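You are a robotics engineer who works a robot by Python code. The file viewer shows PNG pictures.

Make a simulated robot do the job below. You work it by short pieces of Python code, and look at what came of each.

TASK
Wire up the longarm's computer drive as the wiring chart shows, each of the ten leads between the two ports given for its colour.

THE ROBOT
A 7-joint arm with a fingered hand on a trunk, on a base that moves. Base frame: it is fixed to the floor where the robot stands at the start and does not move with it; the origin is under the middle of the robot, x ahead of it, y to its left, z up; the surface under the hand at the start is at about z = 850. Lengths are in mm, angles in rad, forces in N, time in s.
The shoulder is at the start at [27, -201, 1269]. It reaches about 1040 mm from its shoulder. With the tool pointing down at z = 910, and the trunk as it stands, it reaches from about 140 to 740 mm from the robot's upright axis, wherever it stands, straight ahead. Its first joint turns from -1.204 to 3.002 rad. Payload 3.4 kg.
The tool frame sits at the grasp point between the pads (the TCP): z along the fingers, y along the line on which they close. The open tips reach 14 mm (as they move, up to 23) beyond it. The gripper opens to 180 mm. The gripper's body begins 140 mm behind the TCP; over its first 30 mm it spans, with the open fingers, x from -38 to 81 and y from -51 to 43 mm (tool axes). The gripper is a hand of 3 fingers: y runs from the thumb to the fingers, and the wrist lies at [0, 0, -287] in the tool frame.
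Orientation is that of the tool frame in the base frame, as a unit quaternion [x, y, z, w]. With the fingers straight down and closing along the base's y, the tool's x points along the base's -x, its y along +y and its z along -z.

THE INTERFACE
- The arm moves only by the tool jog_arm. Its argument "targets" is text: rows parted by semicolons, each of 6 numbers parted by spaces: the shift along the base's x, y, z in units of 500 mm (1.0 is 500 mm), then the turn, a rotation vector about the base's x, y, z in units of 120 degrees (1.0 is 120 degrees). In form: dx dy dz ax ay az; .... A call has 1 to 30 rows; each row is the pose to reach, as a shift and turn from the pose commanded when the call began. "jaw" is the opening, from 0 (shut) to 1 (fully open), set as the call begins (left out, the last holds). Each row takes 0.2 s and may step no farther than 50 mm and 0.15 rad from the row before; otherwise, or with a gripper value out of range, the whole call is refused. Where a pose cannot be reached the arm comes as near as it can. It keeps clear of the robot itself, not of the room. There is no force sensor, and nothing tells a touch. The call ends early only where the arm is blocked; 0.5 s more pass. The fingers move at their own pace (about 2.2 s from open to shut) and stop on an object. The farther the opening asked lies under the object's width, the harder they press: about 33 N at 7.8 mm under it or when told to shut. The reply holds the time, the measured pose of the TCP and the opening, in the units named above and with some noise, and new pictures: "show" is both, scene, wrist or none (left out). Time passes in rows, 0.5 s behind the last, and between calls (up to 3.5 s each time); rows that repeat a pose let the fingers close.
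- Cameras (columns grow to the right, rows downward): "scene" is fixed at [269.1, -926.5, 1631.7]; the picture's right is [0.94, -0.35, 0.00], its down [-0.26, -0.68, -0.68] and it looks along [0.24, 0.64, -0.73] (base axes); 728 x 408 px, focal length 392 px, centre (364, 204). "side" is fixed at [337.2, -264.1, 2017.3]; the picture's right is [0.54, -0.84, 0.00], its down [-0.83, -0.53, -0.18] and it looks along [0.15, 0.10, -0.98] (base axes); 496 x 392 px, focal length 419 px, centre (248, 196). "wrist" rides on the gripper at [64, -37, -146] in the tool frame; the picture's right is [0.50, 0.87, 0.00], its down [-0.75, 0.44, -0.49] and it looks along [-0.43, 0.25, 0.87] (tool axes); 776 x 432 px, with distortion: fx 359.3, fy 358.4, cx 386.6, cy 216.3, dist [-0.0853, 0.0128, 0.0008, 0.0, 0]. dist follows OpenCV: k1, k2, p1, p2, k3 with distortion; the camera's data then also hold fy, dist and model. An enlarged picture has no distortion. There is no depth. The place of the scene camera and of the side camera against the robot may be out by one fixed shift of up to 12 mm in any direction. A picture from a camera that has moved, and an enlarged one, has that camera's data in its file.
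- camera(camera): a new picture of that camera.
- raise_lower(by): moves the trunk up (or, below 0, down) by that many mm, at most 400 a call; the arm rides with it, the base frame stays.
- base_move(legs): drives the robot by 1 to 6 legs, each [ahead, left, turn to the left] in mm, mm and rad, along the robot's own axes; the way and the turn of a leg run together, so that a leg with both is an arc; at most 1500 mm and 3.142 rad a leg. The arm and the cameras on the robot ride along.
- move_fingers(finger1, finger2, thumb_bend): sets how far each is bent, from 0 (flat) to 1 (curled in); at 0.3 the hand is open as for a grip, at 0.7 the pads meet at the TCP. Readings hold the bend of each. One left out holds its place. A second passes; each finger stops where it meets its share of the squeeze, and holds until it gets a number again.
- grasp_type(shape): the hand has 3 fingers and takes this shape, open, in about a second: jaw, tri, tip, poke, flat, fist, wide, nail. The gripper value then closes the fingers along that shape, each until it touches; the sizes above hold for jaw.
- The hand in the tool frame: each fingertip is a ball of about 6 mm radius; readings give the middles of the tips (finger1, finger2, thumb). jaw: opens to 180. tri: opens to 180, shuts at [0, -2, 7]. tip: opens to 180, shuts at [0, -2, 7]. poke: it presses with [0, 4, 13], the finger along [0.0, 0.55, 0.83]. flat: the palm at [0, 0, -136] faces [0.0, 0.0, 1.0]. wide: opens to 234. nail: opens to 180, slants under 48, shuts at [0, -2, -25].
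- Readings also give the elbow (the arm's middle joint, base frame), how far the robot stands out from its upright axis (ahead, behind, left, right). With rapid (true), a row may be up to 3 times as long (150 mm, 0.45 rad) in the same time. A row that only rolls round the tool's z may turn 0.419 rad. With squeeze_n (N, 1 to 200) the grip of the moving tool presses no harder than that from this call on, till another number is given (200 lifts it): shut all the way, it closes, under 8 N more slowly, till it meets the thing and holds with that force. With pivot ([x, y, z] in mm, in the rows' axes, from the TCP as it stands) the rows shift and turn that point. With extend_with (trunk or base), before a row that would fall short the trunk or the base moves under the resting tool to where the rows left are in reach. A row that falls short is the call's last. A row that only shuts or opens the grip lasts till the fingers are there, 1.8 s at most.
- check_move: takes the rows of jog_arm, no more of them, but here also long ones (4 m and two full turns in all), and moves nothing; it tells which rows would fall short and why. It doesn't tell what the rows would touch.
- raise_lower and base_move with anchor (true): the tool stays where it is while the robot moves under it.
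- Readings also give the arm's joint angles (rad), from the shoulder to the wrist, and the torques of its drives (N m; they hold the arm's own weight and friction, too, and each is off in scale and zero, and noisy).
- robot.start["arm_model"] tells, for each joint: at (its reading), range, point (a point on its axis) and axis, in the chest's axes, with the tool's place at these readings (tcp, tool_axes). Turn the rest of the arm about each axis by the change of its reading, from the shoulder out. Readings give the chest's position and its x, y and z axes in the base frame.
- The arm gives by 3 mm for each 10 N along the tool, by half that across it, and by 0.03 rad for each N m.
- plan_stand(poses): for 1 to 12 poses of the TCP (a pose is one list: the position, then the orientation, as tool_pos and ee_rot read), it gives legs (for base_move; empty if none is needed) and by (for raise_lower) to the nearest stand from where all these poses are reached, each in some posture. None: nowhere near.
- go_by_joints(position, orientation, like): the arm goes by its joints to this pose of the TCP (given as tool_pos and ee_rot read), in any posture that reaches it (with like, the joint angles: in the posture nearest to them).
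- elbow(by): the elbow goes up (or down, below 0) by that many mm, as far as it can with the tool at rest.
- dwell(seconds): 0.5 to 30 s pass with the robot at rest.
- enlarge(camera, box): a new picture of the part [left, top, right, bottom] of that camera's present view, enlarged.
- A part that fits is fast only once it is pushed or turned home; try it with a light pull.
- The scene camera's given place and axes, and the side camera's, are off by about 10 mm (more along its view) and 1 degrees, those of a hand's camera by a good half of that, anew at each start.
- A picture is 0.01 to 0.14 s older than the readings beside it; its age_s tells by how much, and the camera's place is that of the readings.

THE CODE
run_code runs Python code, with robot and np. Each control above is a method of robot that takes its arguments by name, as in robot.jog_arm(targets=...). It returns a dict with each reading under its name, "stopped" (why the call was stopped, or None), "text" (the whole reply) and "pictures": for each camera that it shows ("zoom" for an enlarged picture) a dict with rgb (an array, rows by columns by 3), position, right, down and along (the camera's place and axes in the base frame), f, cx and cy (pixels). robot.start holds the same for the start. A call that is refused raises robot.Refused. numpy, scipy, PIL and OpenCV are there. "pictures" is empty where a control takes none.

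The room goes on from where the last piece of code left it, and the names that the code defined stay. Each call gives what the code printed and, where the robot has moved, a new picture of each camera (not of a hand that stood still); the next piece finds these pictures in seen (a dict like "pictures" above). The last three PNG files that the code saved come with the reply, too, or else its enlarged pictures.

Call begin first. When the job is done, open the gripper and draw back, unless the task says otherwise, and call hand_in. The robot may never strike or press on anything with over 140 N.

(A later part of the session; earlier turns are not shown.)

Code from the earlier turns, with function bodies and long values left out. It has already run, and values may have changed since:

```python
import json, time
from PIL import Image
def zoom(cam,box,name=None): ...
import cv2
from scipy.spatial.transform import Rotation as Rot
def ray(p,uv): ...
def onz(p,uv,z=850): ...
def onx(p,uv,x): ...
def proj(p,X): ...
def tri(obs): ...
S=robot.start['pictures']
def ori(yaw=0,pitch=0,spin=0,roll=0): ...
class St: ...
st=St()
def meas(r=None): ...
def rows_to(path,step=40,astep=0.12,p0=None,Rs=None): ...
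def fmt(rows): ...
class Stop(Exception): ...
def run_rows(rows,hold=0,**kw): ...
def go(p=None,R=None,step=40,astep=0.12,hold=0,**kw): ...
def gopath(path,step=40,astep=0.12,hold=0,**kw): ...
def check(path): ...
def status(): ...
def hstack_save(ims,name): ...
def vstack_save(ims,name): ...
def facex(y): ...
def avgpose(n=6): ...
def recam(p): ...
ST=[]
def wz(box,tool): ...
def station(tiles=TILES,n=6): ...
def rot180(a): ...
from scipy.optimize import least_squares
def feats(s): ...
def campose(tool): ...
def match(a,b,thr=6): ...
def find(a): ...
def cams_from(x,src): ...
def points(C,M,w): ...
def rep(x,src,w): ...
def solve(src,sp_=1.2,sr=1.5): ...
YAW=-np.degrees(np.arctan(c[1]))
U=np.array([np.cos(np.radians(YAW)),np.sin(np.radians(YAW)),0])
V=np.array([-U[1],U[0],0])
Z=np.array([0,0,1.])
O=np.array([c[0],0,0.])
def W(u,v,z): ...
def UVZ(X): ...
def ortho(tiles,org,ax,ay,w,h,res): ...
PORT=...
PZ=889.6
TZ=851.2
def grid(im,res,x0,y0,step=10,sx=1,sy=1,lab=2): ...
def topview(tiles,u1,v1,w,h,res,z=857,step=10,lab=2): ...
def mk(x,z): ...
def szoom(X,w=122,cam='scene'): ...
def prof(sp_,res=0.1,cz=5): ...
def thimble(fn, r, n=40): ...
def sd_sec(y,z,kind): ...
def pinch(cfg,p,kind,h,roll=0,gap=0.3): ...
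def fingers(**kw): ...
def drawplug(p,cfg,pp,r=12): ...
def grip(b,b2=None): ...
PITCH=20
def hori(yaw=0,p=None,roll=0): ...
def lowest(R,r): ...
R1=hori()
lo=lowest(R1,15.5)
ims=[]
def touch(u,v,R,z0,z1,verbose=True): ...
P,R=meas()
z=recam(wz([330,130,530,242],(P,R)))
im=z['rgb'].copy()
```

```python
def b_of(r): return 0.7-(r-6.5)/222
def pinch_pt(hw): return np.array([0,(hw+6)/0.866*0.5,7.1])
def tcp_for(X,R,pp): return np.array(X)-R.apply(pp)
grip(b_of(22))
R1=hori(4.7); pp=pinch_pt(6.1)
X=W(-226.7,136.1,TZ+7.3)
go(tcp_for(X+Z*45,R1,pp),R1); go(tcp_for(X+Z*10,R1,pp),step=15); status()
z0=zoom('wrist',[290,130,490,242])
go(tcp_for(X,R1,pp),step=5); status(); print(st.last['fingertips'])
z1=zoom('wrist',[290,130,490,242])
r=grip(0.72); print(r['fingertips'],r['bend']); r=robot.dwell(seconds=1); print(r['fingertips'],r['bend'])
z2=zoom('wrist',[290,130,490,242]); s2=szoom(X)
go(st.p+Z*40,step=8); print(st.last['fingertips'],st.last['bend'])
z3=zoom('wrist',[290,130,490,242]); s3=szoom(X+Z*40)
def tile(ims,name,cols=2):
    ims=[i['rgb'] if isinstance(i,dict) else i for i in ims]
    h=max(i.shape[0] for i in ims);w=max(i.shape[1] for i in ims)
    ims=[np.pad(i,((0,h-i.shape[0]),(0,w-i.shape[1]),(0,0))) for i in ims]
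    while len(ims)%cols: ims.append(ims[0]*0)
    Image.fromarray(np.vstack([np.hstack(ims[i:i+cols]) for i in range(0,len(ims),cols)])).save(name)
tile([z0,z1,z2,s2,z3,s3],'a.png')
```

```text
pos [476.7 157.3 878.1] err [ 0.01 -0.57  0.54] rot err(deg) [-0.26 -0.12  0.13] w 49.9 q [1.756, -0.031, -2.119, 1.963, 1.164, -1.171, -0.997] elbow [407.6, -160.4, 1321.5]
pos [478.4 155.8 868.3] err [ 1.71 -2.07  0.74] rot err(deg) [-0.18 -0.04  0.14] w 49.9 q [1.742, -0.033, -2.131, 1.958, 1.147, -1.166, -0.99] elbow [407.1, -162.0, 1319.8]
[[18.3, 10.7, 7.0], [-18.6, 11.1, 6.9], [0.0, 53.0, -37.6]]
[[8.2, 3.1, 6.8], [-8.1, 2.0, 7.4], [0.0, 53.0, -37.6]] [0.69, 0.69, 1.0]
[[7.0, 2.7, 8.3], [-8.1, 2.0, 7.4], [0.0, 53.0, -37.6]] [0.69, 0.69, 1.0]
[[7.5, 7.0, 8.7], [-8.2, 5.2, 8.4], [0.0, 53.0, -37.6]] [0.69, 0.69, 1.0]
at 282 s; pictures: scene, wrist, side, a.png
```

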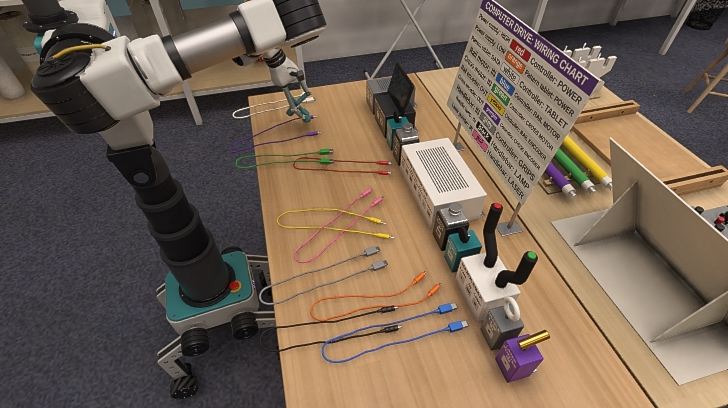

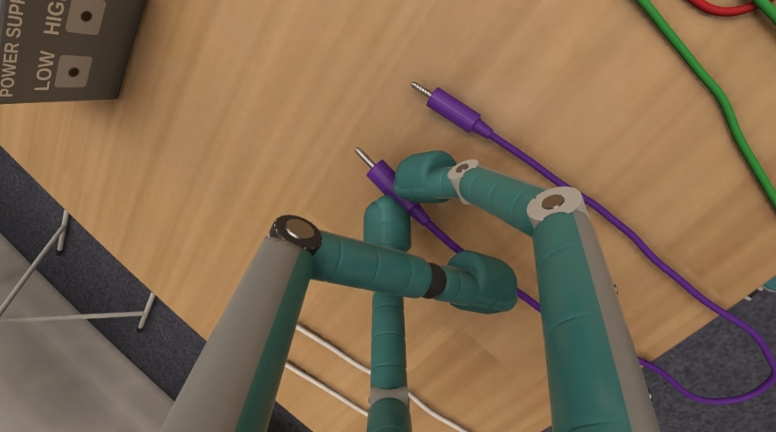

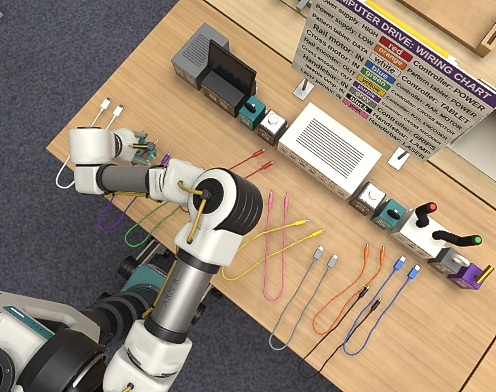

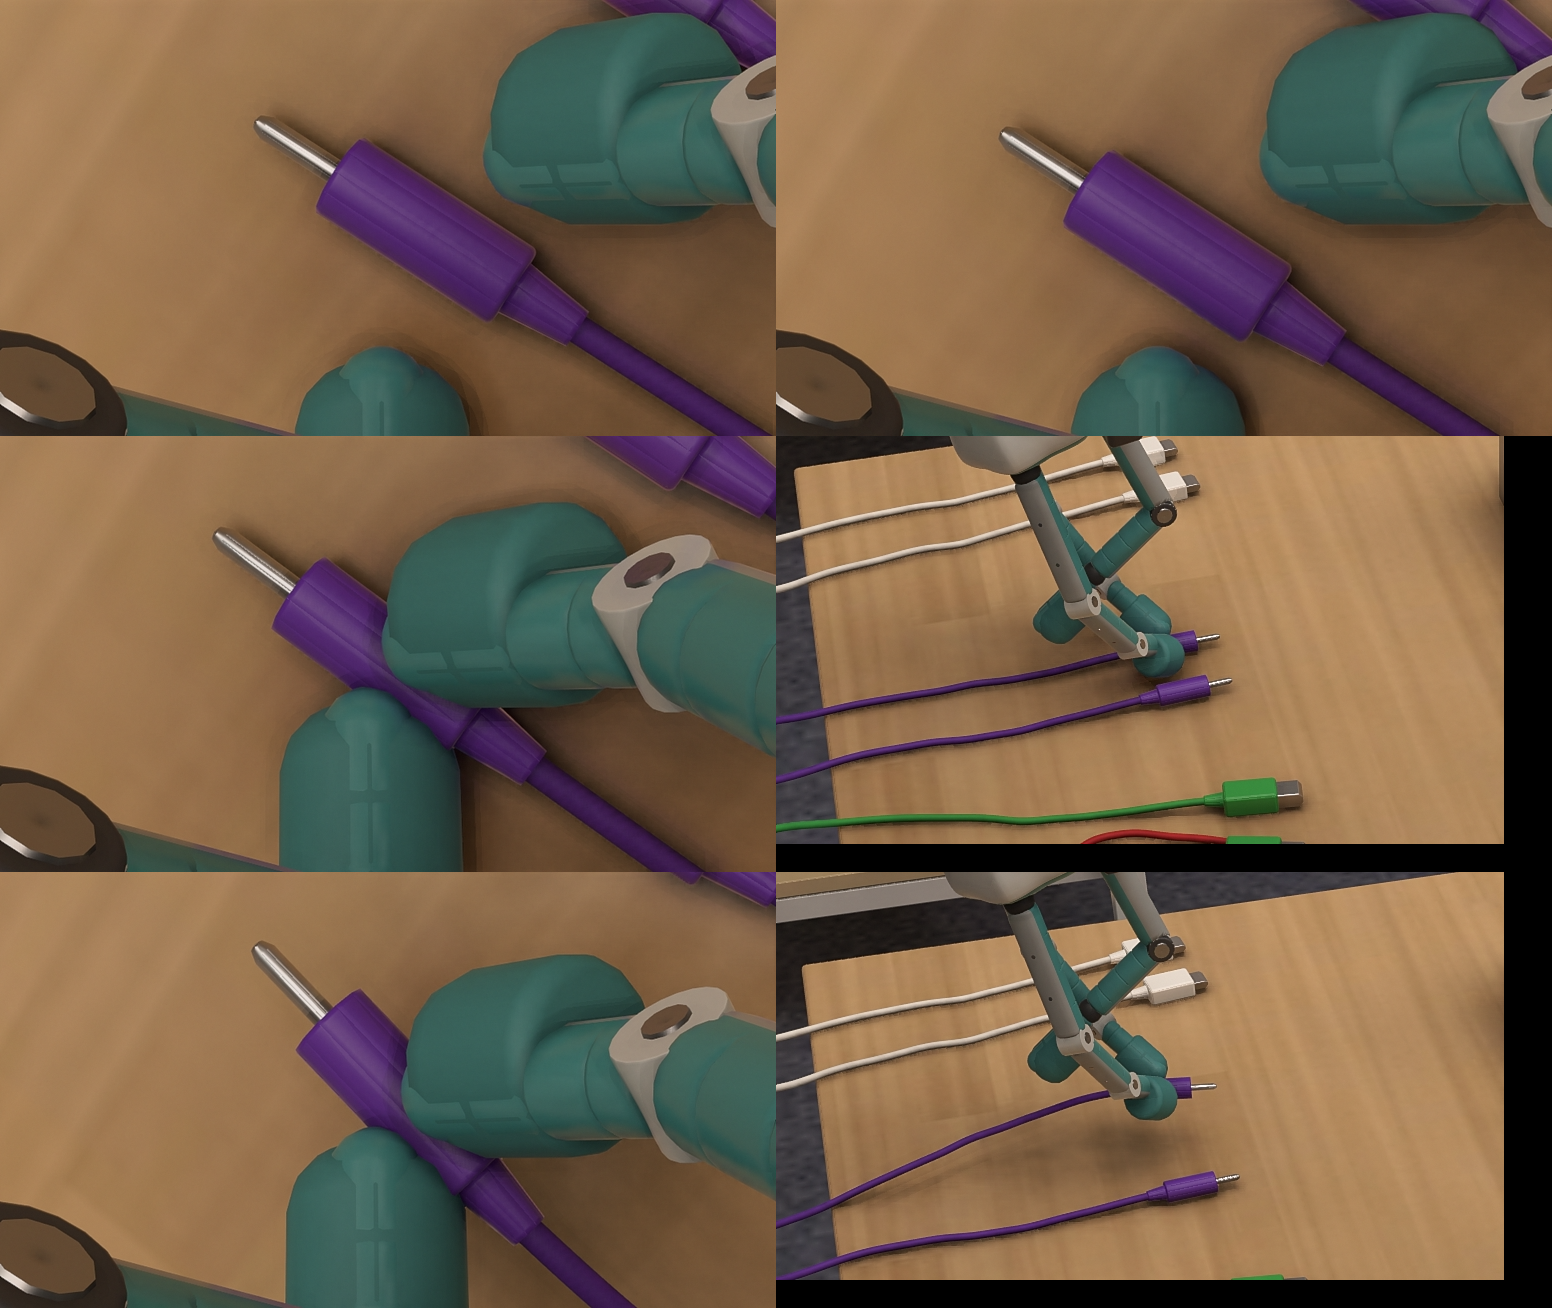

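```python
from scipy.ndimage import map_coordinates, gaussian_filter1d
def ring(x,r,n=24):
    a=np.arange(n)*2*np.pi/n; return np.c_[np.full(n,x),r*np.cos(a),r*np.sin(a)]
def rrect(x,hw,hh,rr):
    o=[]
    for sy,sz,a0 in ((1,1,0),(-1,1,90),(-1,-1,180),(1,-1,270)):
        for a in np.radians(a0+np.array([0,45,90])): o.append([x,sy*(hw-rr)+rr*np.cos(a),sz*(hh-rr)+rr*np.sin(a)])
    return np.array(o)
DIM={'jack':dict(t='c',hw=6.1,hh=6.1,L=28,mw=1.75,mh=1.75,ml=14),'barrel':dict(t='c',hw=5.9,hh=5.9,L=28,mw=2.75,mh=2.75,ml=9),
     'usbA':dict(t='b',hw=8.4,hh=4.3,L=28,mw=6,mh=2.25,ml=10),'usbB':dict(t='b',hw=8,hh=6,L=28,mw=6,mh=4,ml=12)}
KIND=dict(red='barrel',orange='barrel',black='barrel',yellow='jack',purple='jack',pink='jack',white='usbA',grey='usbA',blue='usbB',green='usbB')
def parts(d):
    L=d['L']
    if d['t']=='c':
        body=np.vstack([ring(0,d['hw']-.3),ring(-.3,d['hw']),ring(-L+.8,d['hw']),ring(-L,d['hw']-.8)])
        r=d['mw']; met=np.vstack([ring(0,r),ring(d['ml']-r*1.1,r),ring(d['ml']-r*.4,r*.68),ring(d['ml'],r*.3)])
    else:
        body=np.vstack([rrect(0,d['hw']-1.2,d['hh']-1.2,.3),rrect(-.4,d['hw']-.35,d['hh']-.35,1.1),rrect(-1.3,d['hw'],d['hh'],1.5),rrect(-L+1.3,d['hw'],d['hh'],1.5),rrect(-L+.4,d['hw']-.35,d['hh']-.35,1.1),rrect(-L,d['hw']-1.2,d['hh']-1.2,.3)])
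        met=np.vstack([rrect(0,d['mw'],d['mh'],.2),rrect(d['ml']-1.2,d['mw'],d['mh'],.2),rrect(d['ml'],d['mw']-1,d['mh']-1,.2)])
    rel=np.vstack([ring(-L,min(4.2,d['hh']-.5)),ring(-L-10,2.8)])
    return [body,met,rel]
def featim(p):
    if 'F' not in p:
        a=np.log(p['rgb'].astype(np.float32)+12)
        F=np.dstack([(a[...,0]-a[...,1])*2.0,(a[...,2]-a[...,1])*1.6,a.mean(2)*0.7]); p['F']=cv2.GaussianBlur(F,(0,0),0.8)
        hsv=cv2.cvtColor(cv2.GaussianBlur(p['rgb'],(0,0),1.0),cv2.COLOR_RGB2HSV); p['teal']=((hsv[...,0]>=72)&(hsv[...,0]<=98)&(hsv[...,1]>50)).astype(np.float32)
    return p['F']
def samples(p,pts,sp_=5,use=(0,1,2)):
    uv=[proj(p,q) for q in pts]; hs=[cv2.convexHull(u.astype(np.float32),returnPoints=False).ravel() for u in uv]; out=[]
    for k in use:
        if k>=len(pts): continue
        h=hs[k];u=uv[k][h];c=u.mean(0); e=np.roll(u,-1,0)-u; l=np.linalg.norm(e,axis=1); cum=np.r_[0,np.cumsum(l)]
        for s in np.arange(sp_/2,cum[-1],sp_):
            i=np.searchsorted(cum,s)-1;t=(s-cum[i])/l[i];x=u[i]+t*e[i];n=np.array([e[i,1],-e[i,0]])/l[i]
            if n@(x-c)<0:n=-n
            if any(cv2.pointPolygonTest(uv[m][hs[m]].astype(np.float32),(float(x[0]),float(x[1])),True)>-2 for m in range(len(pts)) if m!=k): continue
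            out.append((k,h[i],h[(i+1)%len(h)],t,x[0],x[1],n[0],n[1]))
    return np.array(out).reshape(-1,8)
def search(p,Sm,rng,col=None,noteal=True):
    F=featim(p);H,Wd=F.shape[:2];t=np.arange(-rng-4,rng+4.01,0.5)
    x=Sm[:,4:5]+Sm[:,6:7]*t;y=Sm[:,5:6]+Sm[:,7:8]*t
    pr=np.stack([map_coordinates(F[...,c],[y,x],order=1,mode='nearest') for c in range(3)],-1)
    g=np.linalg.norm(pr[:,4:]-pr[:,:-4],axis=-1); g=np.pad(g,((0,0),(2,2)))
    sc=np.sqrt(g)*np.exp(-(t/(rng*1.2))**2/2)*(np.abs(t)<=rng)
    if col is not None:
        di=np.linalg.norm((np.roll(pr,5,1)-col)*[1,1,.45],axis=-1); do=np.linalg.norm((np.roll(pr,-5,1)-col)*[1,1,.45],axis=-1)
        cw=0.08+1/(1+np.exp(-(do-di-0.05)/0.06))
        sc=sc*np.where((Sm[:,0]!=1)[:,None],cw,1)
    j=sc.argmax(1).clip(9,len(t)-10); I=np.arange(len(j))
    for _ in range(2): j=(j+np.stack([g[I,j-1],g[I,j],g[I,j+1]],1).argmax(1)-1).clip(7,len(t)-8)
    a,b,c=g[I,j-1],g[I,j],g[I,j+1]; off=t[j]+0.5*np.clip(0.5*(a-c)/np.minimum(a-2*b+c,-1e-6),-1,1)
    w=np.clip(b/0.2,0,1)*(b>0.04)*((x[I,j]>4)&(x[I,j]<Wd-5)&(y[I,j]>4)&(y[I,j]<H-5))
    if noteal:
        tl=map_coordinates(p['teal'],[y,x],order=1,mode='nearest')
        w=w*(tl[I,j-7]<.3)*(tl[I,j+7]<.3)*(tl[:,len(t)//2-6]<.3)
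    return np.c_[x[I,j],y[I,j]],w
def xf(pose,q): return pose[0]+pose[1].apply(q)
def pcolor(p,pts):
    F=featim(p);m=np.zeros(F.shape[:2],np.uint8);u=proj(p,pts[0]);c=u.mean(0)
    cv2.fillConvexPoly(m,cv2.convexHull((c+(u-c)*0.7).astype(np.int32)),1);m=(m>0)&(p['teal']<.5)
    return np.median(F[m],0) if m.sum()>20 else None
def mmpx(p,X): return np.linalg.norm(X-p['position'])/p['f']
def cfit(model,x0,sig,ranges=(2.0,1.2,0.7,0.45,0.45),sp_=5):
    # model(x) -> list of (picture, [parts in world], use, coloured)
    x=np.array(x0,float);sig=np.array(sig,float);x0=x.copy()
    for rg in ranges:
        ob=[]
        for p,pts,use,colr in model(x):
            k=mmpx(p,pts[0].mean(0));Sm=samples(p,pts,max(2,min(sp_,0.8/k)),use)
            if len(Sm)==0: ob.append(None);continue
            col=(pcolor(p,pts) if colr is True else (None if colr is False else colr))
            tg,w=search(p,Sm,max(2.5,rg/k),col,p.get('noteal',True)); o=np.r_[0,np.cumsum([len(q) for q in pts])]; kk=Sm[:,0].astype(int)
            ob.append((o[kk]+Sm[:,1].astype(int),o[kk]+Sm[:,2].astype(int),Sm[:,3:4],Sm[:,6:8],tg,w*np.array([1,.7,.5])[kk],max(0.7,0.12*rg/k),kk))
        def res(x):
            o=[]
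            for (p,pts,_,_),b in zip(model(x),ob):
                if b is None: continue
                uv=proj(p,np.vstack(pts));o.append((((uv[b[0]]*(1-b[2])+uv[b[1]]*b[2])-b[4])*b[3]).sum(1)/b[6])
            return np.concatenate(o)
        w0=np.concatenate([b[5] for b in ob if b is not None])
        e=res(x);J=np.stack([(res(x+np.eye(len(x))[i]*0.01)-e)/0.01 for i in range(len(x))],1);dx=np.zeros(len(x))
        for it in range(14):
            r_=e+J@dx;w=w0/(1+(r_/(6 if it<2 else 3 if it<4 else 1.5))**2)*0.2
            Hs=J.T@(J*w[:,None])+np.diag(1/sig**2);dx=-np.linalg.solve(Hs,J.T@(w*e)+(x-x0)/sig**2)
        x=x+dx
    r_=e+J@dx
    return x,dict(inl=float((w0*(np.abs(r_)<1.5)).sum()/max(w0.sum(),1e-6)),n=float(w0.sum()),sd=np.sqrt(np.diag(np.linalg.inv(Hs))),ob=ob)
def overlay(p,ptsl,crop=None,scale=1):
    im=cv2.resize(p['rgb'],None,fx=scale,fy=scale,interpolation=cv2.INTER_CUBIC) if scale!=1 else p['rgb'].copy()
    for q in ptsl:
        u=(proj(p,q)+.5)*scale-.5;cv2.polylines(im,[(cv2.convexHull(u.astype(np.float32))*16).astype(np.int32)],True,(0,255,255),1,cv2.LINE_AA,4)
    if crop:
        c=((proj(p,np.vstack(ptsl)).min(0)+proj(p,np.vstack(ptsl)).max(0))/2*scale).astype(int);w,h=crop
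        im=np.pad(im,((h,h),(w,w),(0,0)));c=c.clip(0,[im.shape[1]-2*w,im.shape[0]-2*h])
        im=im[c[1]+h//2:c[1]+h//2+h,c[0]+w//2:c[0]+w//2+w]
    return im
def prot(yaw,pit=0,roll=0): return Rot.from_euler('ZYX',[YAW+yaw,-pit,roll],degrees=True)
def views_of(X,tiles,mg=25):
    o=[]
    for t in tiles:
        u=proj(t,X);H,Wd=t['rgb'].shape[:2]
        if (u[:,0]>mg).all() and (u[:,0]<Wd-mg).all() and (u[:,1]>mg).all() and (u[:,1]<H-mg).all() and mmpx(t,X[0])<0.26: o.append(t)
    return o
ALLT=[t for s in ST for t in s['tiles']]
G0=dict(purple2=('jack',-204.3,93.8,3),yellow1=('jack',-115.5,-328.5,-37),yellow2=('jack',-109,-380,-26),pink2=('jack',-90,-247,30),green1=('usbB',-188,-10,-7),blue1=('usbB',-39,-599.5,0),blue2=('usbB',-34.5,-642,0),orange1=('barrel',-66,-504.5,29),orange2=('barrel',-45,-543,29),grey1=('usbA',-152.5,-409,7),grey2=('usbA',-147.5,-453,8))
FITS={};ims=[]
for nm,(kd,u,v,yw) in G0.items():
    d0=DIM[kd];X0=W(u,v,TZ+d0['hh']);vs=views_of(xf((X0,prot(yw)),np.array([[8,0,0],[-28,0,0.]])),ALLT,10)
    def model(x):
        d=dict(d0);d['hw']+=x[4];d['hh']+=x[4] if d['t']=='c' else x[5];d['L']+=x[6];d['mw']+=x[7];d['mh']+=x[8];d['ml']+=x[9]
        pose=(X0+U*x[0]+V*x[1]+Z*x[2],prot(yw+x[3]));pts=[xf(pose,q) for q in parts(d)]
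        return [(t,pts,(0,1),True) for t in vs]
    x,inf=cfit(model,np.zeros(10),[5,5,2,10,1,1,1,.5,.5,2],ranges=(3,2,1.2,0.7,0.45,0.45))
    print(nm,len(vs),'inl %.2f'%inf['inl'],'uvz',np.array([u,v,TZ+d0['hh']])+x[:3],'yaw %.1f'%(yw+x[3]),np.array([d0[k] for k in ('hw','hh','L','mw','mh','ml')])+x[4:])
    FITS[nm]=(kd,X0+U*x[0]+V*x[1]+Z*x[2],yw+x[3]); m=model(x)[0]; ims.append(overlay(m[0],m[1],(340,340)))
tile(ims,'a.png',4)
```

```text
purple2 1 inl 0.96 uvz [-205.75   95.01  857.13] yaw 4.8 [ 5.87  6.1  28.04  0.03  1.75 14.  ]
yellow1 5 inl 0.91 uvz [-115.4  -328.03  856.55] yaw -37.0 [ 5.68  6.1  27.95  0.84  1.75 13.44]
yellow2 5 inl 0.94 uvz [-109.17 -379.68  856.21] yaw -27.0 [ 5.63  6.1  28.27  0.84  1.75 14.16]
pink2 6 inl 0.88 uvz [ -91.6  -246.78  856.13] yaw 31.6 [ 5.89  6.1  28.3   0.22  1.75 14.27]
green1 3 inl 0.88 uvz [-187.22   -9.93  855.86] yaw -7.8 [ 7.83  6.61 27.15  5.27  4.34 11.74]
blue1 2 inl 0.97 uvz [ -38.55 -599.06  856.18] yaw 1.0 [ 7.81  6.45 27.19  5.33  4.06 11.83]
blue2 2 inl 0.96 uvz [ -33.87 -642.93  856.14] yaw 0.0 [ 7.83  6.42 27.23  5.34  4.1  11.8 ]
orange1 5 inl 0.90 uvz [ -66.46 -504.29  856.55] yaw 28.7 [ 5.75  5.9  28.21  1.65  2.75  9.71]
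Traceback (most recent call last):
  File "code26", line 114, in <module>
    x,inf=cfit(model,np.zeros(10),[5,5,2,10,1,1,1,.5,.5,2],ranges=(3,2,1.2,0.7,0.45,0.45))
          ~~~~^^^^^^^^^^^^^^^^^^^^^^^^^^^^^^^^^^^^^^^^^^^^^^^^^^^^^^^^^^^^^^^^^^^^^^^^^^^^
  File "code26", line 81, in cfit
    w0=np.concatenate([b[5] for b in ob if b is not None])
ValueError: need at least one array to concatenate
at 282 s; pictures: none, as the robot has not moved
```

```python
def search(p,Sm,rng,col=None,noteal=True):
    F=featim(p);H,Wd=F.shape[:2];t=np.arange(-rng-5,rng+5.01,0.5)
    x=Sm[:,4:5]+Sm[:,6:7]*t;y=Sm[:,5:6]+Sm[:,7:8]*t
    pr=np.stack([map_coordinates(F[...,c],[y,x],order=1,mode='nearest') for c in range(3)],-1)
    met=(Sm[:,0]==1)
    if col is not None: pr[met,:,2]*=0.3
    g=np.linalg.norm(pr[:,4:]-pr[:,:-4],axis=-1); g=np.pad(g,((0,0),(2,2)))
    sc=np.sqrt(g)*np.exp(-(t/(rng*1.2))**2/2)*(np.abs(t)<=rng)
    if col is not None:
        di=np.linalg.norm((np.roll(pr,5,1)-col)*[1,1,.45],axis=-1); do=np.linalg.norm((np.roll(pr,-5,1)-col)*[1,1,.45],axis=-1)
        cw=0.08+1/(1+np.exp(-(do-di-0.05)/0.06))
        bg=pr[:,-3:].mean(1)[:,None,:2]
        di=np.linalg.norm(np.roll(pr,5,1)[...,:2]-bg,axis=-1); do=np.linalg.norm(np.roll(pr,-5,1)[...,:2]-bg,axis=-1)
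        mw=0.08+np.exp(-(do/0.25)**2)/(1+np.exp(-(di-do-0.08)/0.04))
        sc=sc*np.where(met[:,None],mw,cw)
    j=sc.argmax(1).clip(9,len(t)-10); I=np.arange(len(j))
    for _ in range(2): j=(j+np.stack([g[I,j-1],g[I,j],g[I,j+1]],1).argmax(1)-1).clip(7,len(t)-8)
    a,b,c=g[I,j-1],g[I,j],g[I,j+1]; off=t[j]+0.5*np.clip(0.5*(a-c)/np.minimum(a-2*b+c,-1e-6),-1,1)
    w=np.clip(b/0.2,0,1)*(b>0.04)*((x[I,j]>4)&(x[I,j]<Wd-5)&(y[I,j]>4)&(y[I,j]<H-5))
    if noteal:
        tl=map_coordinates(p['teal'],[y,x],order=1,mode='nearest')
        w=w*(tl[I,j-7]<.3)*(tl[I,j+7]<.3)*(tl[:,len(t)//2-6]<.3)
    return Sm[:,4:6]+Sm[:,6:8]*off[:,None],w
DIM['jack'].update(hw=5.75,hh=5.75);DIM['barrel'].update(hw=5.75,hh=5.75,ml=9.7);DIM['usbB'].update(hw=7.85,hh=6.4,L=27.3,mw=5.4,mh=4.1,ml=11.8)
ims=[]
for nm,(kd,u,v,yw) in G0.items():
    d0=DIM[kd];X0=W(u,v,850.3+d0['hh']);vs=views_of(xf((X0,prot(yw)),np.array([[0,0,0],[-14,0,0.]])),ALLT,5)
    if not vs: continue
    def model(x):
        d=dict(d0);d['hw']+=x[4];d['hh']+=x[4] if d['t']=='c' else x[5];d['L']+=x[6];d['mw']+=x[7];d['mh']+=x[8];d['ml']+=x[9]
        pose=(X0+U*x[0]+V*x[1]+Z*x[2],prot(yw+x[3]));pts=[xf(pose,q) for q in parts(d)]
        return [(t,pts,(0,1),True) for t in vs]
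    x,inf=cfit(model,np.zeros(10),[5,5,2,10,1,1,1,.5,.5,2],ranges=(3,2,1.2,0.7,0.45,0.45))
    print(nm,len(vs),'inl %.2f'%inf['inl'],'uvz',np.array([u,v,850.3+d0['hh']])+x[:3],'yaw %.1f'%(yw+x[3]),np.array([d0[k] for k in ('hw','hh','L','mw','mh','ml')])+x[4:])
    FITS[nm]=(kd,X0+U*x[0]+V*x[1]+Z*x[2],yw+x[3]); m=min(model(x),key=lambda m: mmpx(m[0],X0)+1e-4*np.abs(proj(m[0],X0)-[388,218]).max()); ims.append(overlay(m[0],m[1],(380,380)))
tile(ims,'a.png',4)
```

```text
purple2 3 inl 0.73 uvz [-204.65   94.41  854.85] yaw 5.2 [ 5.9   5.75 28.49  1.52  1.75 13.49]
yellow1 7 inl 0.89 uvz [-115.42 -328.03  856.53] yaw -37.1 [ 5.7   5.75 27.89  0.98  1.75 13.24]
yellow2 5 inl 0.94 uvz [-109.15 -379.68  856.21] yaw -26.9 [ 5.63  5.75 28.3   0.89  1.75 13.45]
pink2 7 inl 0.85 uvz [ -91.47 -246.78  855.94] yaw 31.7 [ 5.9   5.75 28.28  0.94  1.75 13.47]
green1 4 inl 0.87 uvz [-187.21   -9.84  855.82] yaw -7.5 [ 7.84  6.59 27.16  5.64  4.53 11.75]
blue1 3 inl 0.95 uvz [ -38.76 -599.09  856.36] yaw 1.0 [ 7.8   6.61 26.99  5.59  4.26 11.89]
blue2 3 inl 0.96 uvz [ -34.24 -642.94  856.56] yaw -0.0 [ 7.82  6.56 26.99  5.53  4.34 11.84]
orange1 5 inl 0.85 uvz [ -66.46 -504.31  856.55] yaw 28.7 [ 5.75  5.75 28.21  1.78  2.75  9.32]
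orange2 3 inl 0.90 uvz [ -45.68 -542.69  856.98] yaw 28.6 [ 5.67  5.75 28.39  1.49  2.75  9.25]
grey1 5 inl 0.88 uvz [-151.81 -408.67  855.53] yaw 7.2 [ 8.81  5.51 27.5   5.88  2.12  8.83]
grey2 6 inl 0.92 uvz [-146.25 -452.27  855.58] yaw 7.1 [ 8.92  5.24 27.59  5.92  2.05  8.82]
at 282 s; pictures: a.png
```

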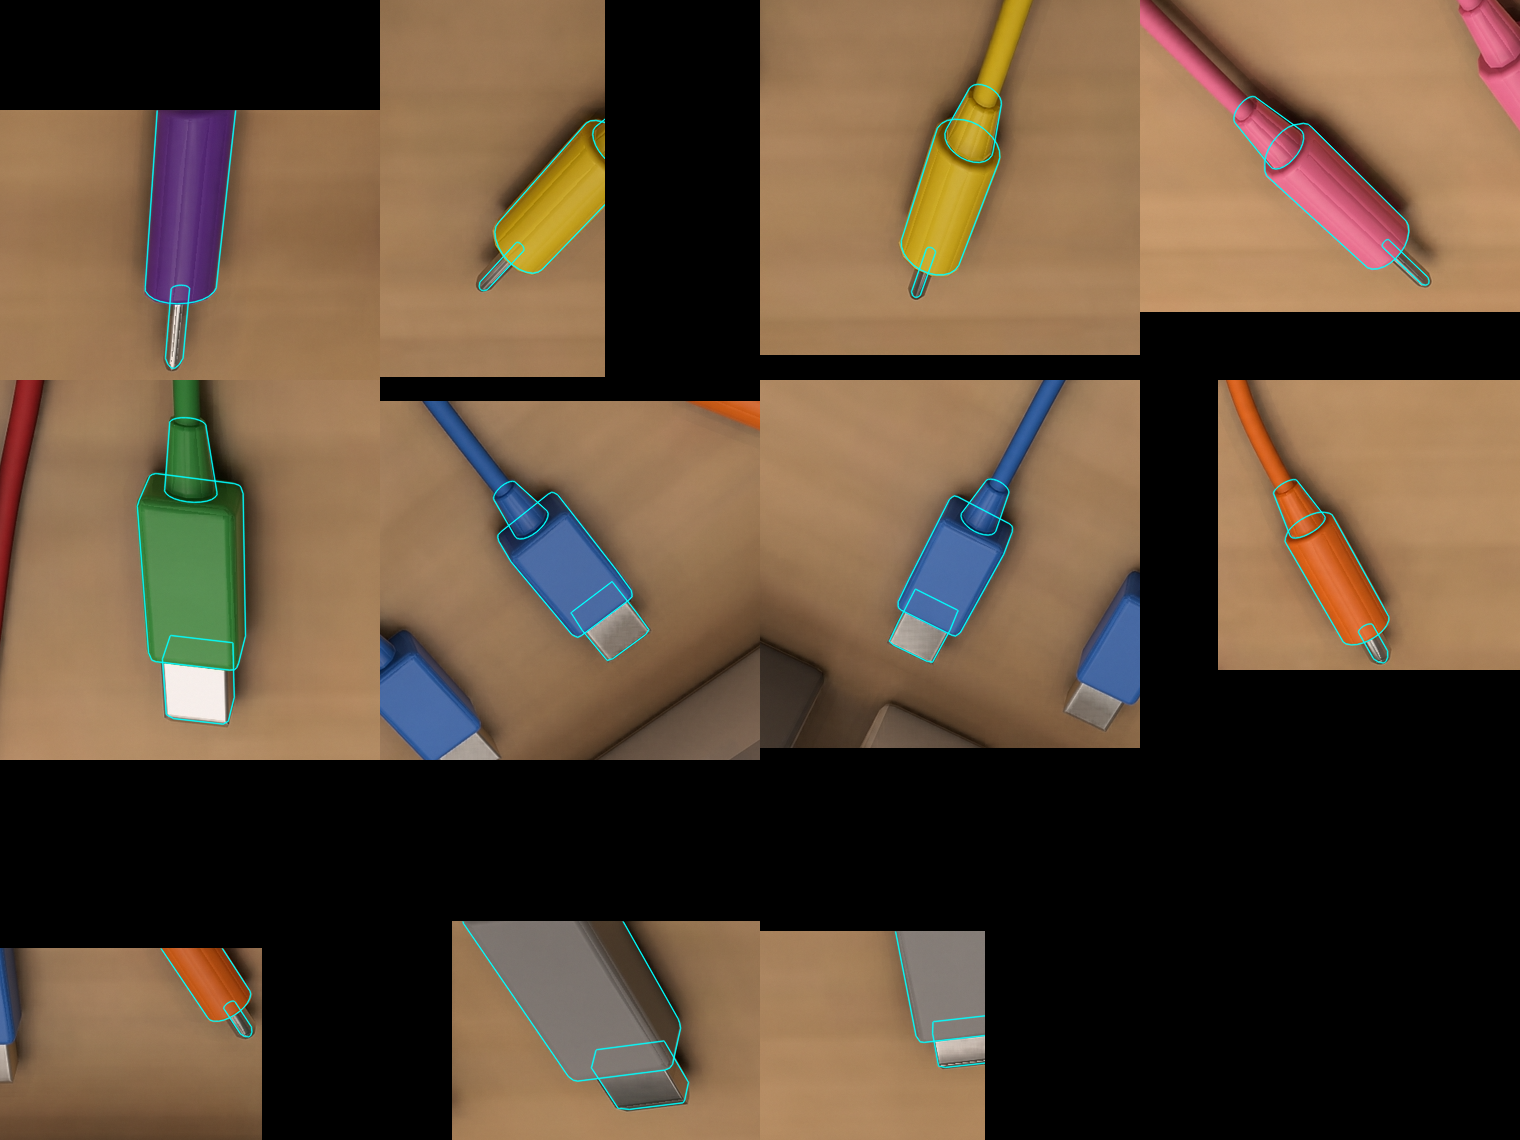

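```python
DIM['jack'].update(hw=5.8,hh=5.8,L=28.2,mw=1.5,mh=1.5,ml=13.7);DIM['barrel'].update(hw=5.75,hh=5.75,L=28.2,mw=2.3,mh=2.3,ml=9.5)
DIM['usbB'].update(hw=7.85,hh=6.55,L=27.2,mw=5.65,mh=4.3,ml=11.85);DIM['usbA'].update(hw=8.87,hh=5.3,L=27.6,mw=5.9,mh=2.1,ml=8.9)
TZ=850.4
SC0=dict(S['scene']); SC0.pop('rgb')
def sc_apply(p,x):
    q=p; R=Rot.from_rotvec(np.array(x[3:6])*1e-3)
    q['position']=SC0['position']+x[:3]
    for k in ('right','down','along'): q[k]=R.apply(SC0[k])
    q['f']=q.setdefault('f0',q['f'])*(1+x[6]*1e-3)
    return q
man=dict(blue1=(447,308),blue2=(456,326),orange1=(419,277),orange2=(434,290),yellow1=(376,220),yellow2=(385,236),grey1=(371,251),grey2=(378,265),pink2=(377,202),green1=(326,151),purple2=(312,133))
PW=np.array([xf((FITS[k][1],prot(FITS[k][2])),np.array([-14,0,0.])) for k in man]);UVm=np.array(list(man.values()),float)
tmp=dict(SC0)
xs=least_squares(lambda x: np.r_[(proj(sc_apply(tmp,x),PW)-UVm).ravel(),x[:3]/12,x[3:6]/17,x[6]/0.5],np.zeros(7)).x
print(xs,np.abs(proj(sc_apply(tmp,xs),PW)-UVm).max())
SCF=sc_apply(dict(SC0),xs)
def szoom(X,w=122):
    c=proj(SCF,X); a=408/728
    c=np.clip(c,[w/2,w*a/2],[728-w/2,408-w*a/2])
    p=dict(zoom('scene',[c[0]-w/2,c[1]-w*a/2,c[0]+w/2,c[1]+w*a/2])); return sc_apply(p,xs)
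def plate(v,hw=12.05,hh=10.55,rr=1.8,u=0):
    q=rrect(0,hw,hh,rr); return np.array([W(u,v+a[1],PZ+a[2]) for a in q])
SZ=[szoom(W(u,v,z)) for u,v,z in [(0,150,890),(0,-80,890),(0,-270,890),(0,-440,890),(0,-580,880),(0,-700,890),(-150,0,856),(-110,-300,856),(-130,-420,856),(-50,-540,856),(-50,-620,856)]]
items=[]
for t in SZ:
    H,Wd=t['rgb'].shape[:2]
    ins=lambda q: (lambda u:(u>8).all() and (u[:,0]<Wd-8).all() and (u[:,1]<H-8).all())(proj(t,q))
    for k,(kd,X,yw) in FITS.items():
        pts=[xf((X,prot(yw)),q) for q in parts(DIM[kd])]
        if ins(pts[0]) and k!='purple2': items.append((t,pts,(0,),True))
    for k,v in PORT.items():
        if ins(plate(v)): items.append((t,[plate(v)],(0,),True))
    t['noteal']=False
def model(x):
    for t in SZ: sc_apply(t,x)
    return items
xs2,inf=cfit(model,xs,[12,12,12,17,17,17,3],ranges=(4,3,2,1.5,1.2,1.2,1.2)); print(xs2,inf['inl'],inf['sd'])
xs=xs2; SCF=sc_apply(dict(SC0),xs); model(xs)
tile([overlay(t,[q for it in items if it[0] is t for q in it[1]]) for t in [SZ[i] for i in (0,2,4,5,7,9)]],'a.png')
```

```text
[-4.58 11.23 -5.12  0.01  4.2  -1.94  0.02] 1.4512052249955332
[-2.95  9.07 -6.45  2.86  4.09 -1.03  0.91] 0.9419161990148471 [0.66 0.8  0.49 0.47 0.72 0.15 1.13]
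at 282 s; pictures: a.png
```

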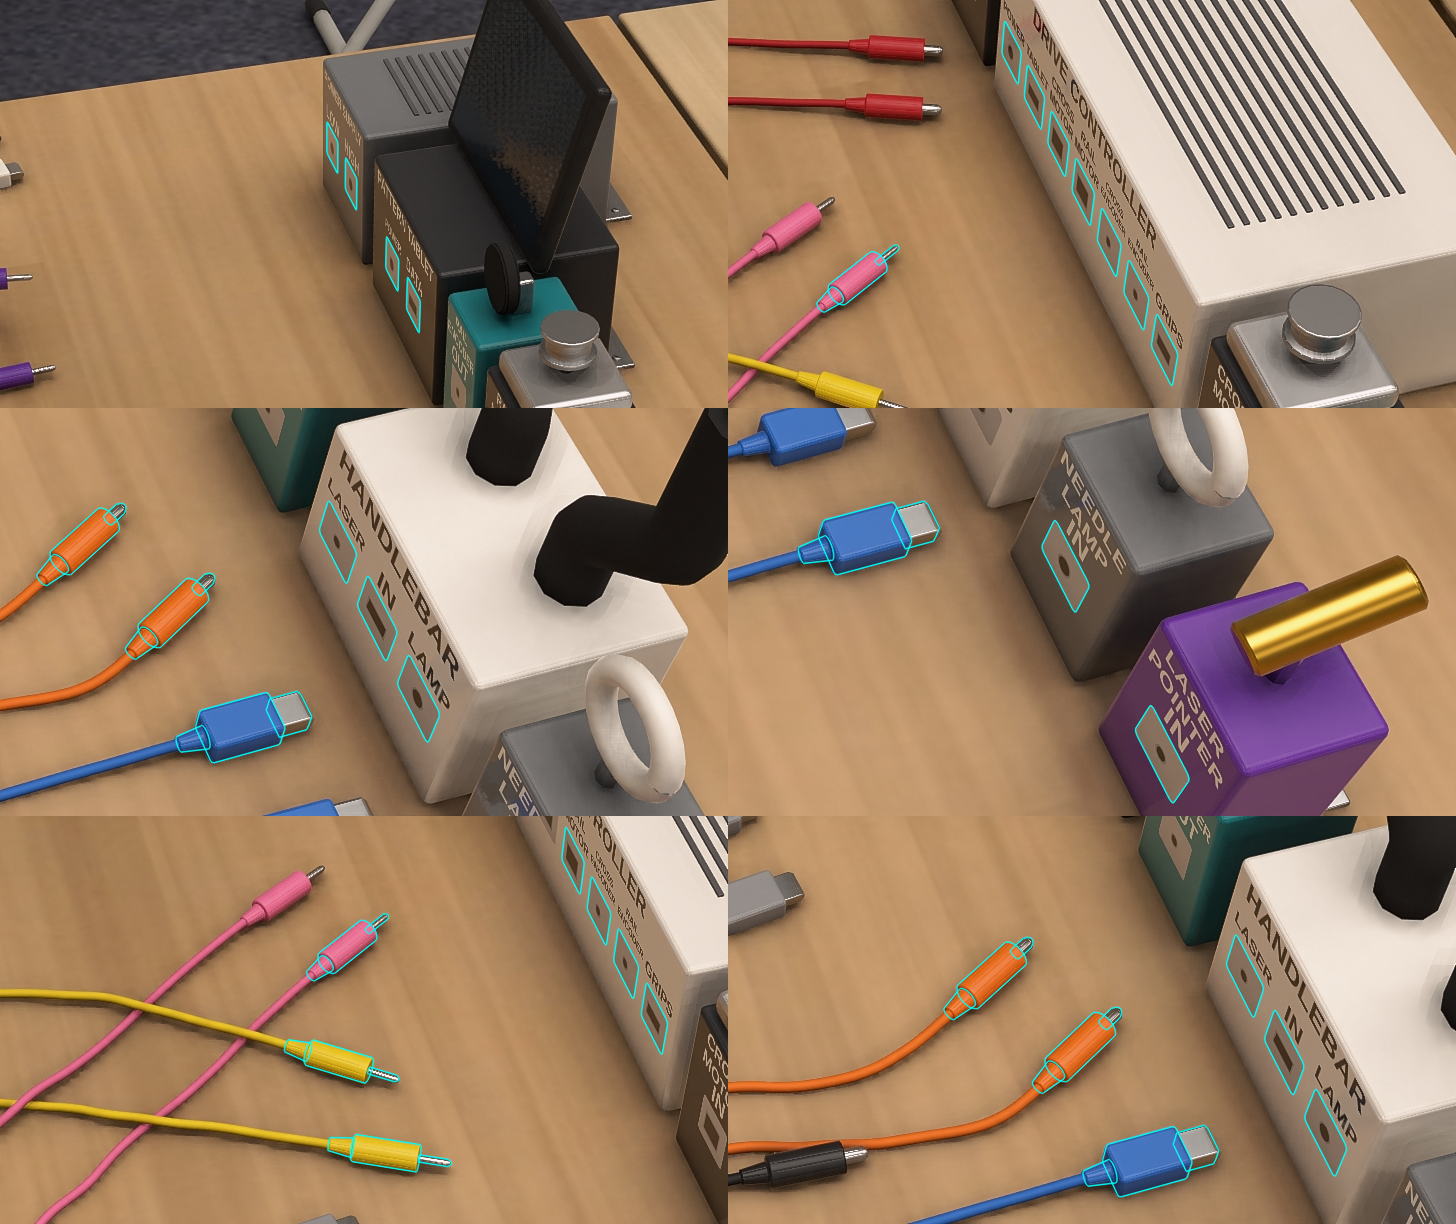

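```python
WB=dict(ST[0]['full']); WB.pop('rgb'); WB.pop('F',None)
def wcam(tool):
    q=dict(WB); q['tool']=tool; return recam(q)
def wzoom(X,tool,w=170):
    c=proj(wcam(tool),X); a=432/776; c=np.clip(c,[w/2,w*a/2],[776-w/2,432-w*a/2])
    return recam(wz([c[0]-w/2,c[1]-w*a/2,c[0]+w/2,c[1]+w*a/2],tool))
def ypr(R):
    e=R.as_euler('ZYX',degrees=True); return np.array([(e[0]-YAW+180)%360-180,-e[1],e[2]])
def fitplug(kd,pose,wr,scs,sig=(3,3,3,10,10,10),ranges=(4,3,2,1.2,0.7,0.45,0.45),plates=(),tsig=0.6,cols=(True,True)):
    P0=parts(DIM[kd]); piv=np.array([-14,0,0.]); c0=xf(pose,piv); pos0=[t['position'].copy() for t in wr]
    def getp(x):
        R=pose[1]*Rot.from_euler('ZYX',[x[3],-x[4],x[5]],degrees=True); return (c0+x[:3]-R.apply(piv),R)
    def model(x):
        ps=getp(x);pts=[xf(ps,q) for q in P0];o=[]
        for t,p0 in zip(wr,pos0): t['position']=p0+x[6:9]; o.append((t,pts,(0,1,2),cols[0]))
        for t in scs: o.append((t,pts,(0,1,2),cols[1]))
        for t,q in plates: o.append((t,[q],(0,),True))
        return o
    sg=list(sig)+[tsig]*3
    if DIM[kd]['t']=='c': sg[5]=0.01
    x,inf=cfit(model,np.zeros(9),sg,ranges); model(x); ps=getp(x)
    inf['dt']=x[6:9]; inf['pts']=[xf(ps,q) for q in P0]
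    return ps,inf
P,R=meas(); tool=(P,R)
g=(P+R.apply(pinch_pt(3))+prot(4.7).apply([20,0,0]),prot(-3))
w_=wzoom(xf(g,[-10,0,0]),tool); s_=szoom(g[0])
ps,inf=fitplug('jack',g,[w_],[s_])
print(UVZ(ps[0]),ypr(ps[1]),inf['inl'],inf['sd'],inf['dt'])
for f in st.last['fingertips'][:2]: print('ball in plug frame',ps[1].inv().apply(P+inf['dt']+R.apply(f)-ps[0]))
tile([overlay(w_,inf['pts']),overlay(s_,inf['pts'],(500,436),3)],'a.png')
```

```text
[-207.57  136.23  889.24] [-5.5   2.35  0.  ] 0.6163443473877538 [0.41 0.61 0.43 0.46 1.15 0.01 0.4  0.53 0.47] [ 0.8  -0.19  0.31]
ball in plug frame [-17.9  -10.44   7.43]
ball in plug frame [-19.13   5.29   8.38]
at 282 s; pictures: a.png
```

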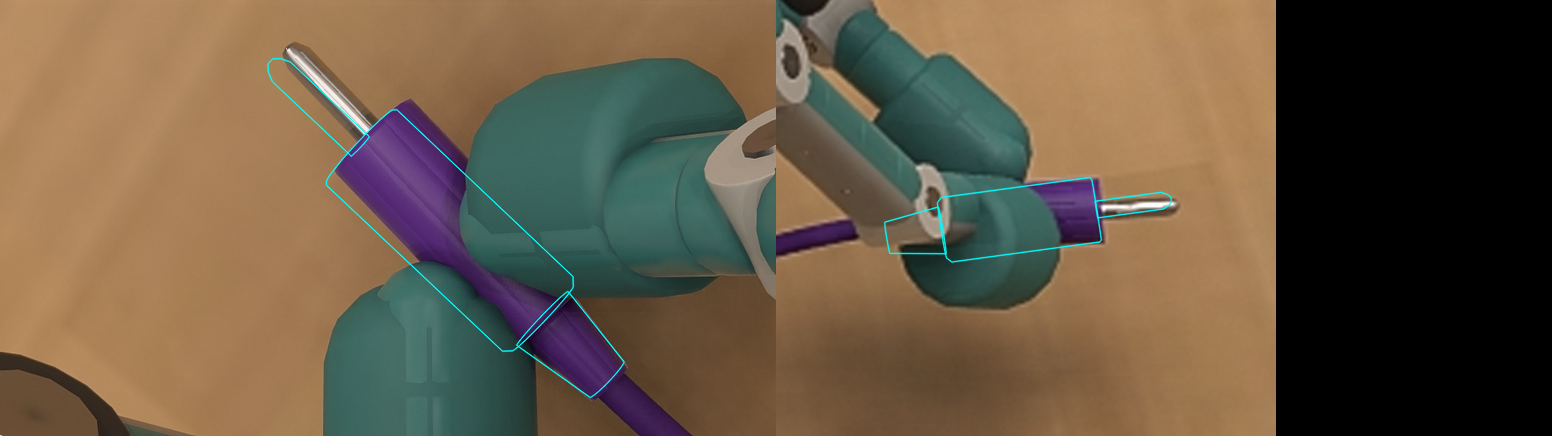

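```python
from scipy.optimize import minimize
def colmask(p,colour):
    hsv=cv2.cvtColor(cv2.GaussianBlur(p['rgb'],(0,0),1.0),cv2.COLOR_RGB2HSV).astype(int);h,s,v=hsv[...,0],hsv[...,1],hsv[...,2]
    m={'purple':(h>128)&(h<152)&(s>100),'blue':(h>100)&(h<120)&(s>90),'green':(h>45)&(h<70)&(s>90),'red':((h>174)|(h<3))&(s>165),
       'pink':(h>160)&(h<178)&(s>70)&(s<190),'yellow':(h>19)&(h<31)&(s>170),'orange':(h>4)&(h<14)&(s>195),
       'white':(s<60)&(v>130),'grey':(s<60)&(v>50)&(v<170),'black':(s<125)&(v<75)&~((h>=72)&(h<=98)&(s>50))}[colour]
    return m
def coarse(kd,colour,pose,views,sig,nst=6,seed=0):
    P0=parts(DIM[kd]); piv=np.array([-14,0,0.]); c0=xf(pose,piv); D=[]
    cab=np.vstack([ring(-37,2,8),ring(-46,2,8)])
    for t in views:
        featim(t); k=mmpx(t,c0); L=np.where(colmask(t,colour),1.,-1.)*(1-t['teal']); sc=min(1,k/0.35)
        D.append((t,cv2.resize(L.astype(np.float32),None,fx=sc,fy=sc,interpolation=cv2.INTER_AREA),sc,(k/sc)**2))
    sig=np.array(sig,float)
    if DIM[kd]['t']=='c': sig[5]=0.01
    def getp(x):
        R=pose[1]*Rot.from_euler('ZYX',[x[3],-x[4],x[5]],degrees=True); return (c0+x[:3]-R.apply(piv),R)
    def cost(y):
        ps=getp(y*sig);pts=[xf(ps,q) for q in (P0[0],P0[2],cab)];s=0
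        for t,L,sc,ar in D:
            m=np.zeros(L.shape,np.uint8)
            for q in pts: cv2.fillConvexPoly(m,(cv2.convexHull(((proj(t,q)+.5)*sc-.5).astype(np.float32))*16).astype(np.int32),255,cv2.LINE_AA,4)
            s+=float((m*L).sum())/255*ar
        return -s+2.5*(y**2).sum()
    rs=np.random.RandomState(seed);best=None
    cand=sorted([np.zeros(6)]+[rs.randn(6)*0.8 for _ in range(150)],key=cost)[:2]
    for y0 in cand:
        r=minimize(cost,y0,method='Nelder-Mead',options=dict(initial_simplex=np.vstack([y0,y0+np.eye(6)*0.4]),maxfev=300,xatol=0.02,fatol=0.3))
        if best is None or r.fun<best.fun: best=r
    return getp(best.x*sig),-best.fun
t0=time.time()
g1,sc_=coarse('jack','purple',g,[w_,s_],(4,4,4,10,10,5)); print(sc_,time.time()-t0)
w_=recam(w_)
ps,inf=fitplug('jack',g1,[w_],[s_],ranges=(1.2,0.7,0.45,0.45)); print(time.time()-t0)
print(UVZ(ps[0]),ypr(ps[1]),inf['inl'],inf['sd'],inf['dt'])
for f in st.last['fingertips'][:2]: print('ball in plug frame',ps[1].inv().apply(P+inf['dt']+R.apply(f)-ps[0]))
tile([overlay(w_,inf['pts']),overlay(s_,inf['pts'],(500,436),3)],'a.png')
```

```text
181.4416341989704 0.9291439056396484
1.1407983303070068
[-209.84  134.82  889.24] [  5.42 -28.85  -1.38] 0.5012650678519868 [0.38 0.67 0.62 0.37 0.71 0.01 0.37 0.53 0.48] [0.8  0.03 0.38]
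ball in plug frame [-18.54  -5.34  -2.63]
ball in plug frame [-17.46  10.3   -0.62]
at 282 s; pictures: a.png
```

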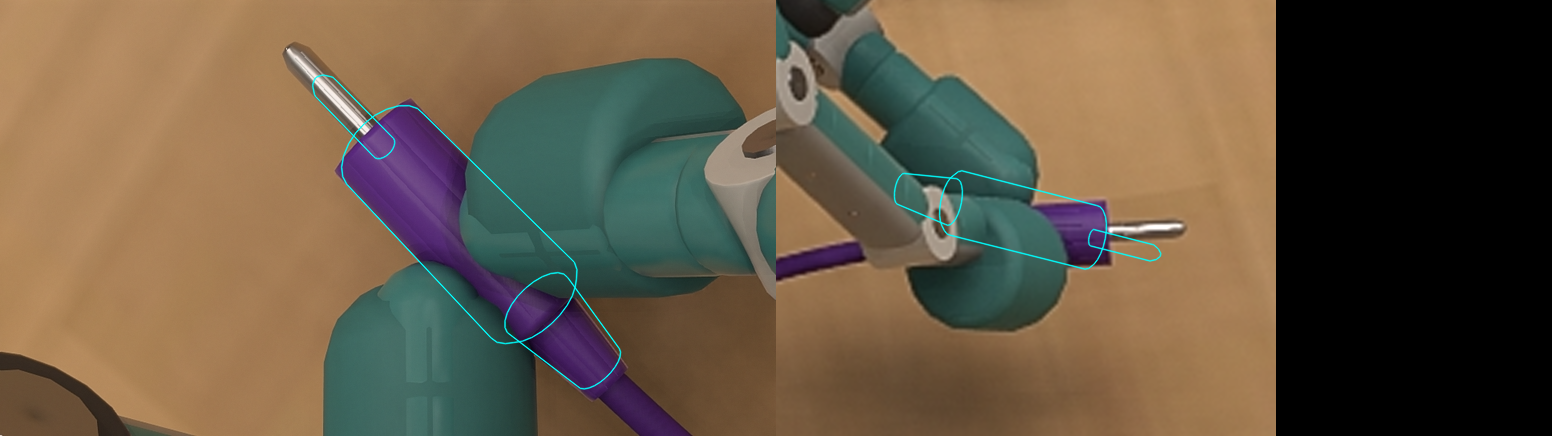

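```python
c=((proj(s_,np.vstack(inf['pts'])).min(0)+proj(s_,np.vstack(inf['pts'])).max(0))/2*3).astype(int)
def spx(x,y): return ((x-776-250+c[0]+.5)/3-.5,(y-218+c[1]+.5)/3-.5)
w_=recam(w_)
tip,e1=tri([(w_,(287,46)),(s_,spx(1186,228))]); root,e2=tri([(w_,(374,135)),(s_,spx(1109,232))])
print(UVZ(tip),e1,UVZ(root),e2,np.linalg.norm(tip-root))
d=UVZ(tip)-UVZ(root); print('yaw',np.degrees(np.arctan2(d[1],d[0])),'pitch',np.degrees(np.arcsin(d[2]/np.linalg.norm(d))))
print([UVZ(P+R.apply(f)) for f in st.last['fingertips'][:2]])
g2=(root,prot(np.degrees(np.arctan2(d[1],d[0])),np.degrees(np.arcsin(d[2]/np.linalg.norm(d)))))
ps,inf=fitplug('jack',g2,[w_],[s_],ranges=(1.2,0.7,0.45,0.45))
print(UVZ(ps[0]),ypr(ps[1]),inf['inl'],inf['sd'],inf['dt'])
for f in st.last['fingertips'][:2]: print('ball in plug frame',ps[1].inv().apply(P+inf['dt']+R.apply(f)-ps[0]))
im=overlay(w_,inf['pts'])
for f in st.last['fingertips'][:2]:
    X=P+R.apply(f); c_=proj(w_,X); cv2.circle(im,(int(c_[0]),int(c_[1])),int(6*w_['f']/np.linalg.norm(X-w_['position'])),(255,255,0),1)
tile([im,overlay(s_,inf['pts'],(500,436),3)],'a.png')
```

```text
[-194.    132.68  889.17] [1.2800650529054007, 1.2800650529053048] [-207.94  133.87  890.22] [1.2751403227512728, 1.2751403227512053] 14.031770825773325
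yaw -4.851096469587423 pitch -4.317842153002072
[array([-227.49,  127.69,  895.62]), array([-227.25,  143.47,  896.52])]
[-208.3   134.04  890.58] [-7.67  0.5  -0.21] 0.6186182630568927 [0.39 0.57 0.42 0.41 0.91 0.01 0.39 0.51 0.42] [0.68 0.02 0.3 ]
ball in plug frame [-17.46  -8.7    5.47]
ball in plug frame [-19.32   6.96   6.44]
at 282 s; pictures: a.png
```

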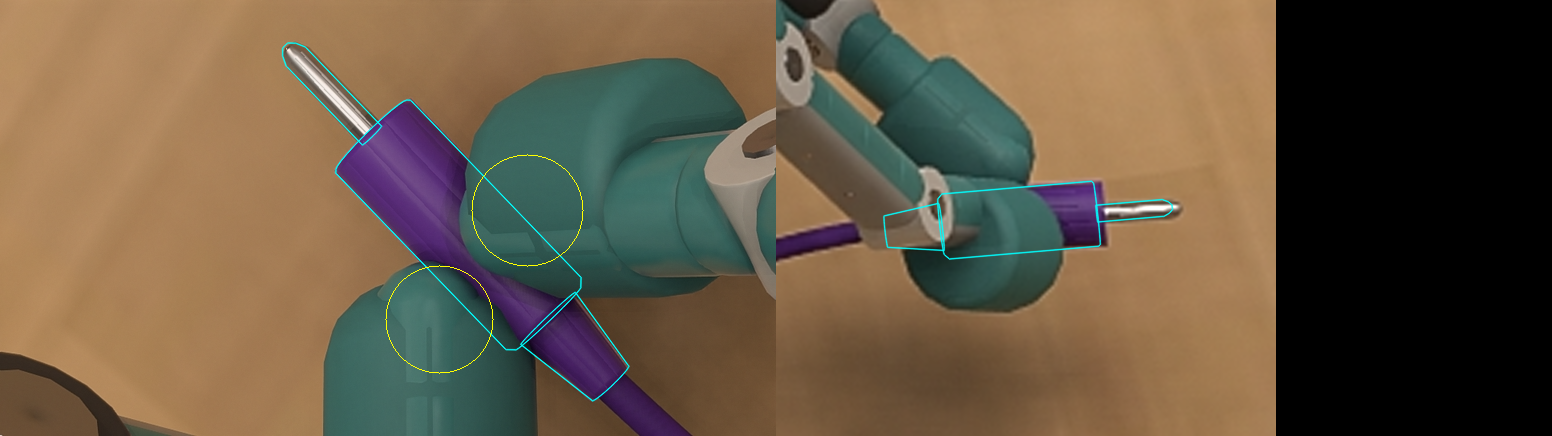

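```python
def inhand(ps,tool,dt=0): return (tool[1].inv().apply(ps[0]-tool[0]-dt),tool[1].inv()*ps[1])
def toworld(h,tool): return (tool[0]+tool[1].apply(h[0]),tool[1]*h[1])
def report(ps,inf,tool):
    b=[ps[1].inv().apply(tool[0]+inf['dt']+tool[1].apply(f)-ps[0]) for f in st.last['fingertips'][:2]]
    print('plug',UVZ(ps[0]),'ypr',ypr(ps[1]),'inl %.2f'%inf['inl'],'dt',UVZ(inf['dt']+O),'balls',b[0].round(1),b[1].round(1))
def look1(kd,g,ranges=(1.5,1.0,0.7,0.45,0.45),scene=True,tsig=1.5,colour=None,sig=(3,3,3,10,10,10)):
    tool=meas(); w=wzoom(xf(g,[-10,0,0]),tool); s=[szoom(g[0])] if scene else []
    if colour: g,_=coarse(kd,colour,g,[w],np.array(sig)*[1,1,.3,1,.3,.3])
    ps,inf=fitplug(kd,g,[w],s,ranges=ranges,tsig=tsig,sig=sig); report(ps,inf,tool)
    im=[overlay(w,inf['pts'],(500,400))]+[overlay(a,inf['pts'],(300,400),3) for a in s]
    return ps,inf,np.hstack(im)
ps,inf,i0=look1('jack',ps)
st.last=robot.dwell(seconds=10)
ps,inf,i1=look1('jack',ps)
# set down, open, pinch again with the balls on the table
go(st.p-Z*35,step=8); grip(b_of(19)); st.last=robot.dwell(seconds=0.5)
g=(ps[0]*[1,1,0]+Z*856.3,prot(ypr(ps[1])[0]))
ps,inf,i2=look1('jack',g,colour='purple',sig=(4,4,0.5,10,1,1))
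tile([i0,i1,i2],'a.png',2)
```

```text
plug [-207.2   135.2   889.67] ypr [-7.88  0.48 -0.21] inl 0.63 dt [1.41 0.42 1.48] balls [-17.7  -9.6   7.5] [-19.6   6.    8.5]
plug [-207.16  134.93  889.58] ypr [-9.17  0.61 -0.2 ] inl 0.65 dt [1.49 0.77 1.34] balls [-17.3  -9.7   7.7] [-19.6   5.9   8.7]
plug [-208.59  135.46  856.28] ypr [-9.43  0.39 -0.  ] inl 0.75 dt [ 0.67 -0.34  0.3 ] balls [-16.5 -20.4   5.8] [-24.9  13.4   6.4]
at 295 s; pictures: scene, wrist, side, a.png
```

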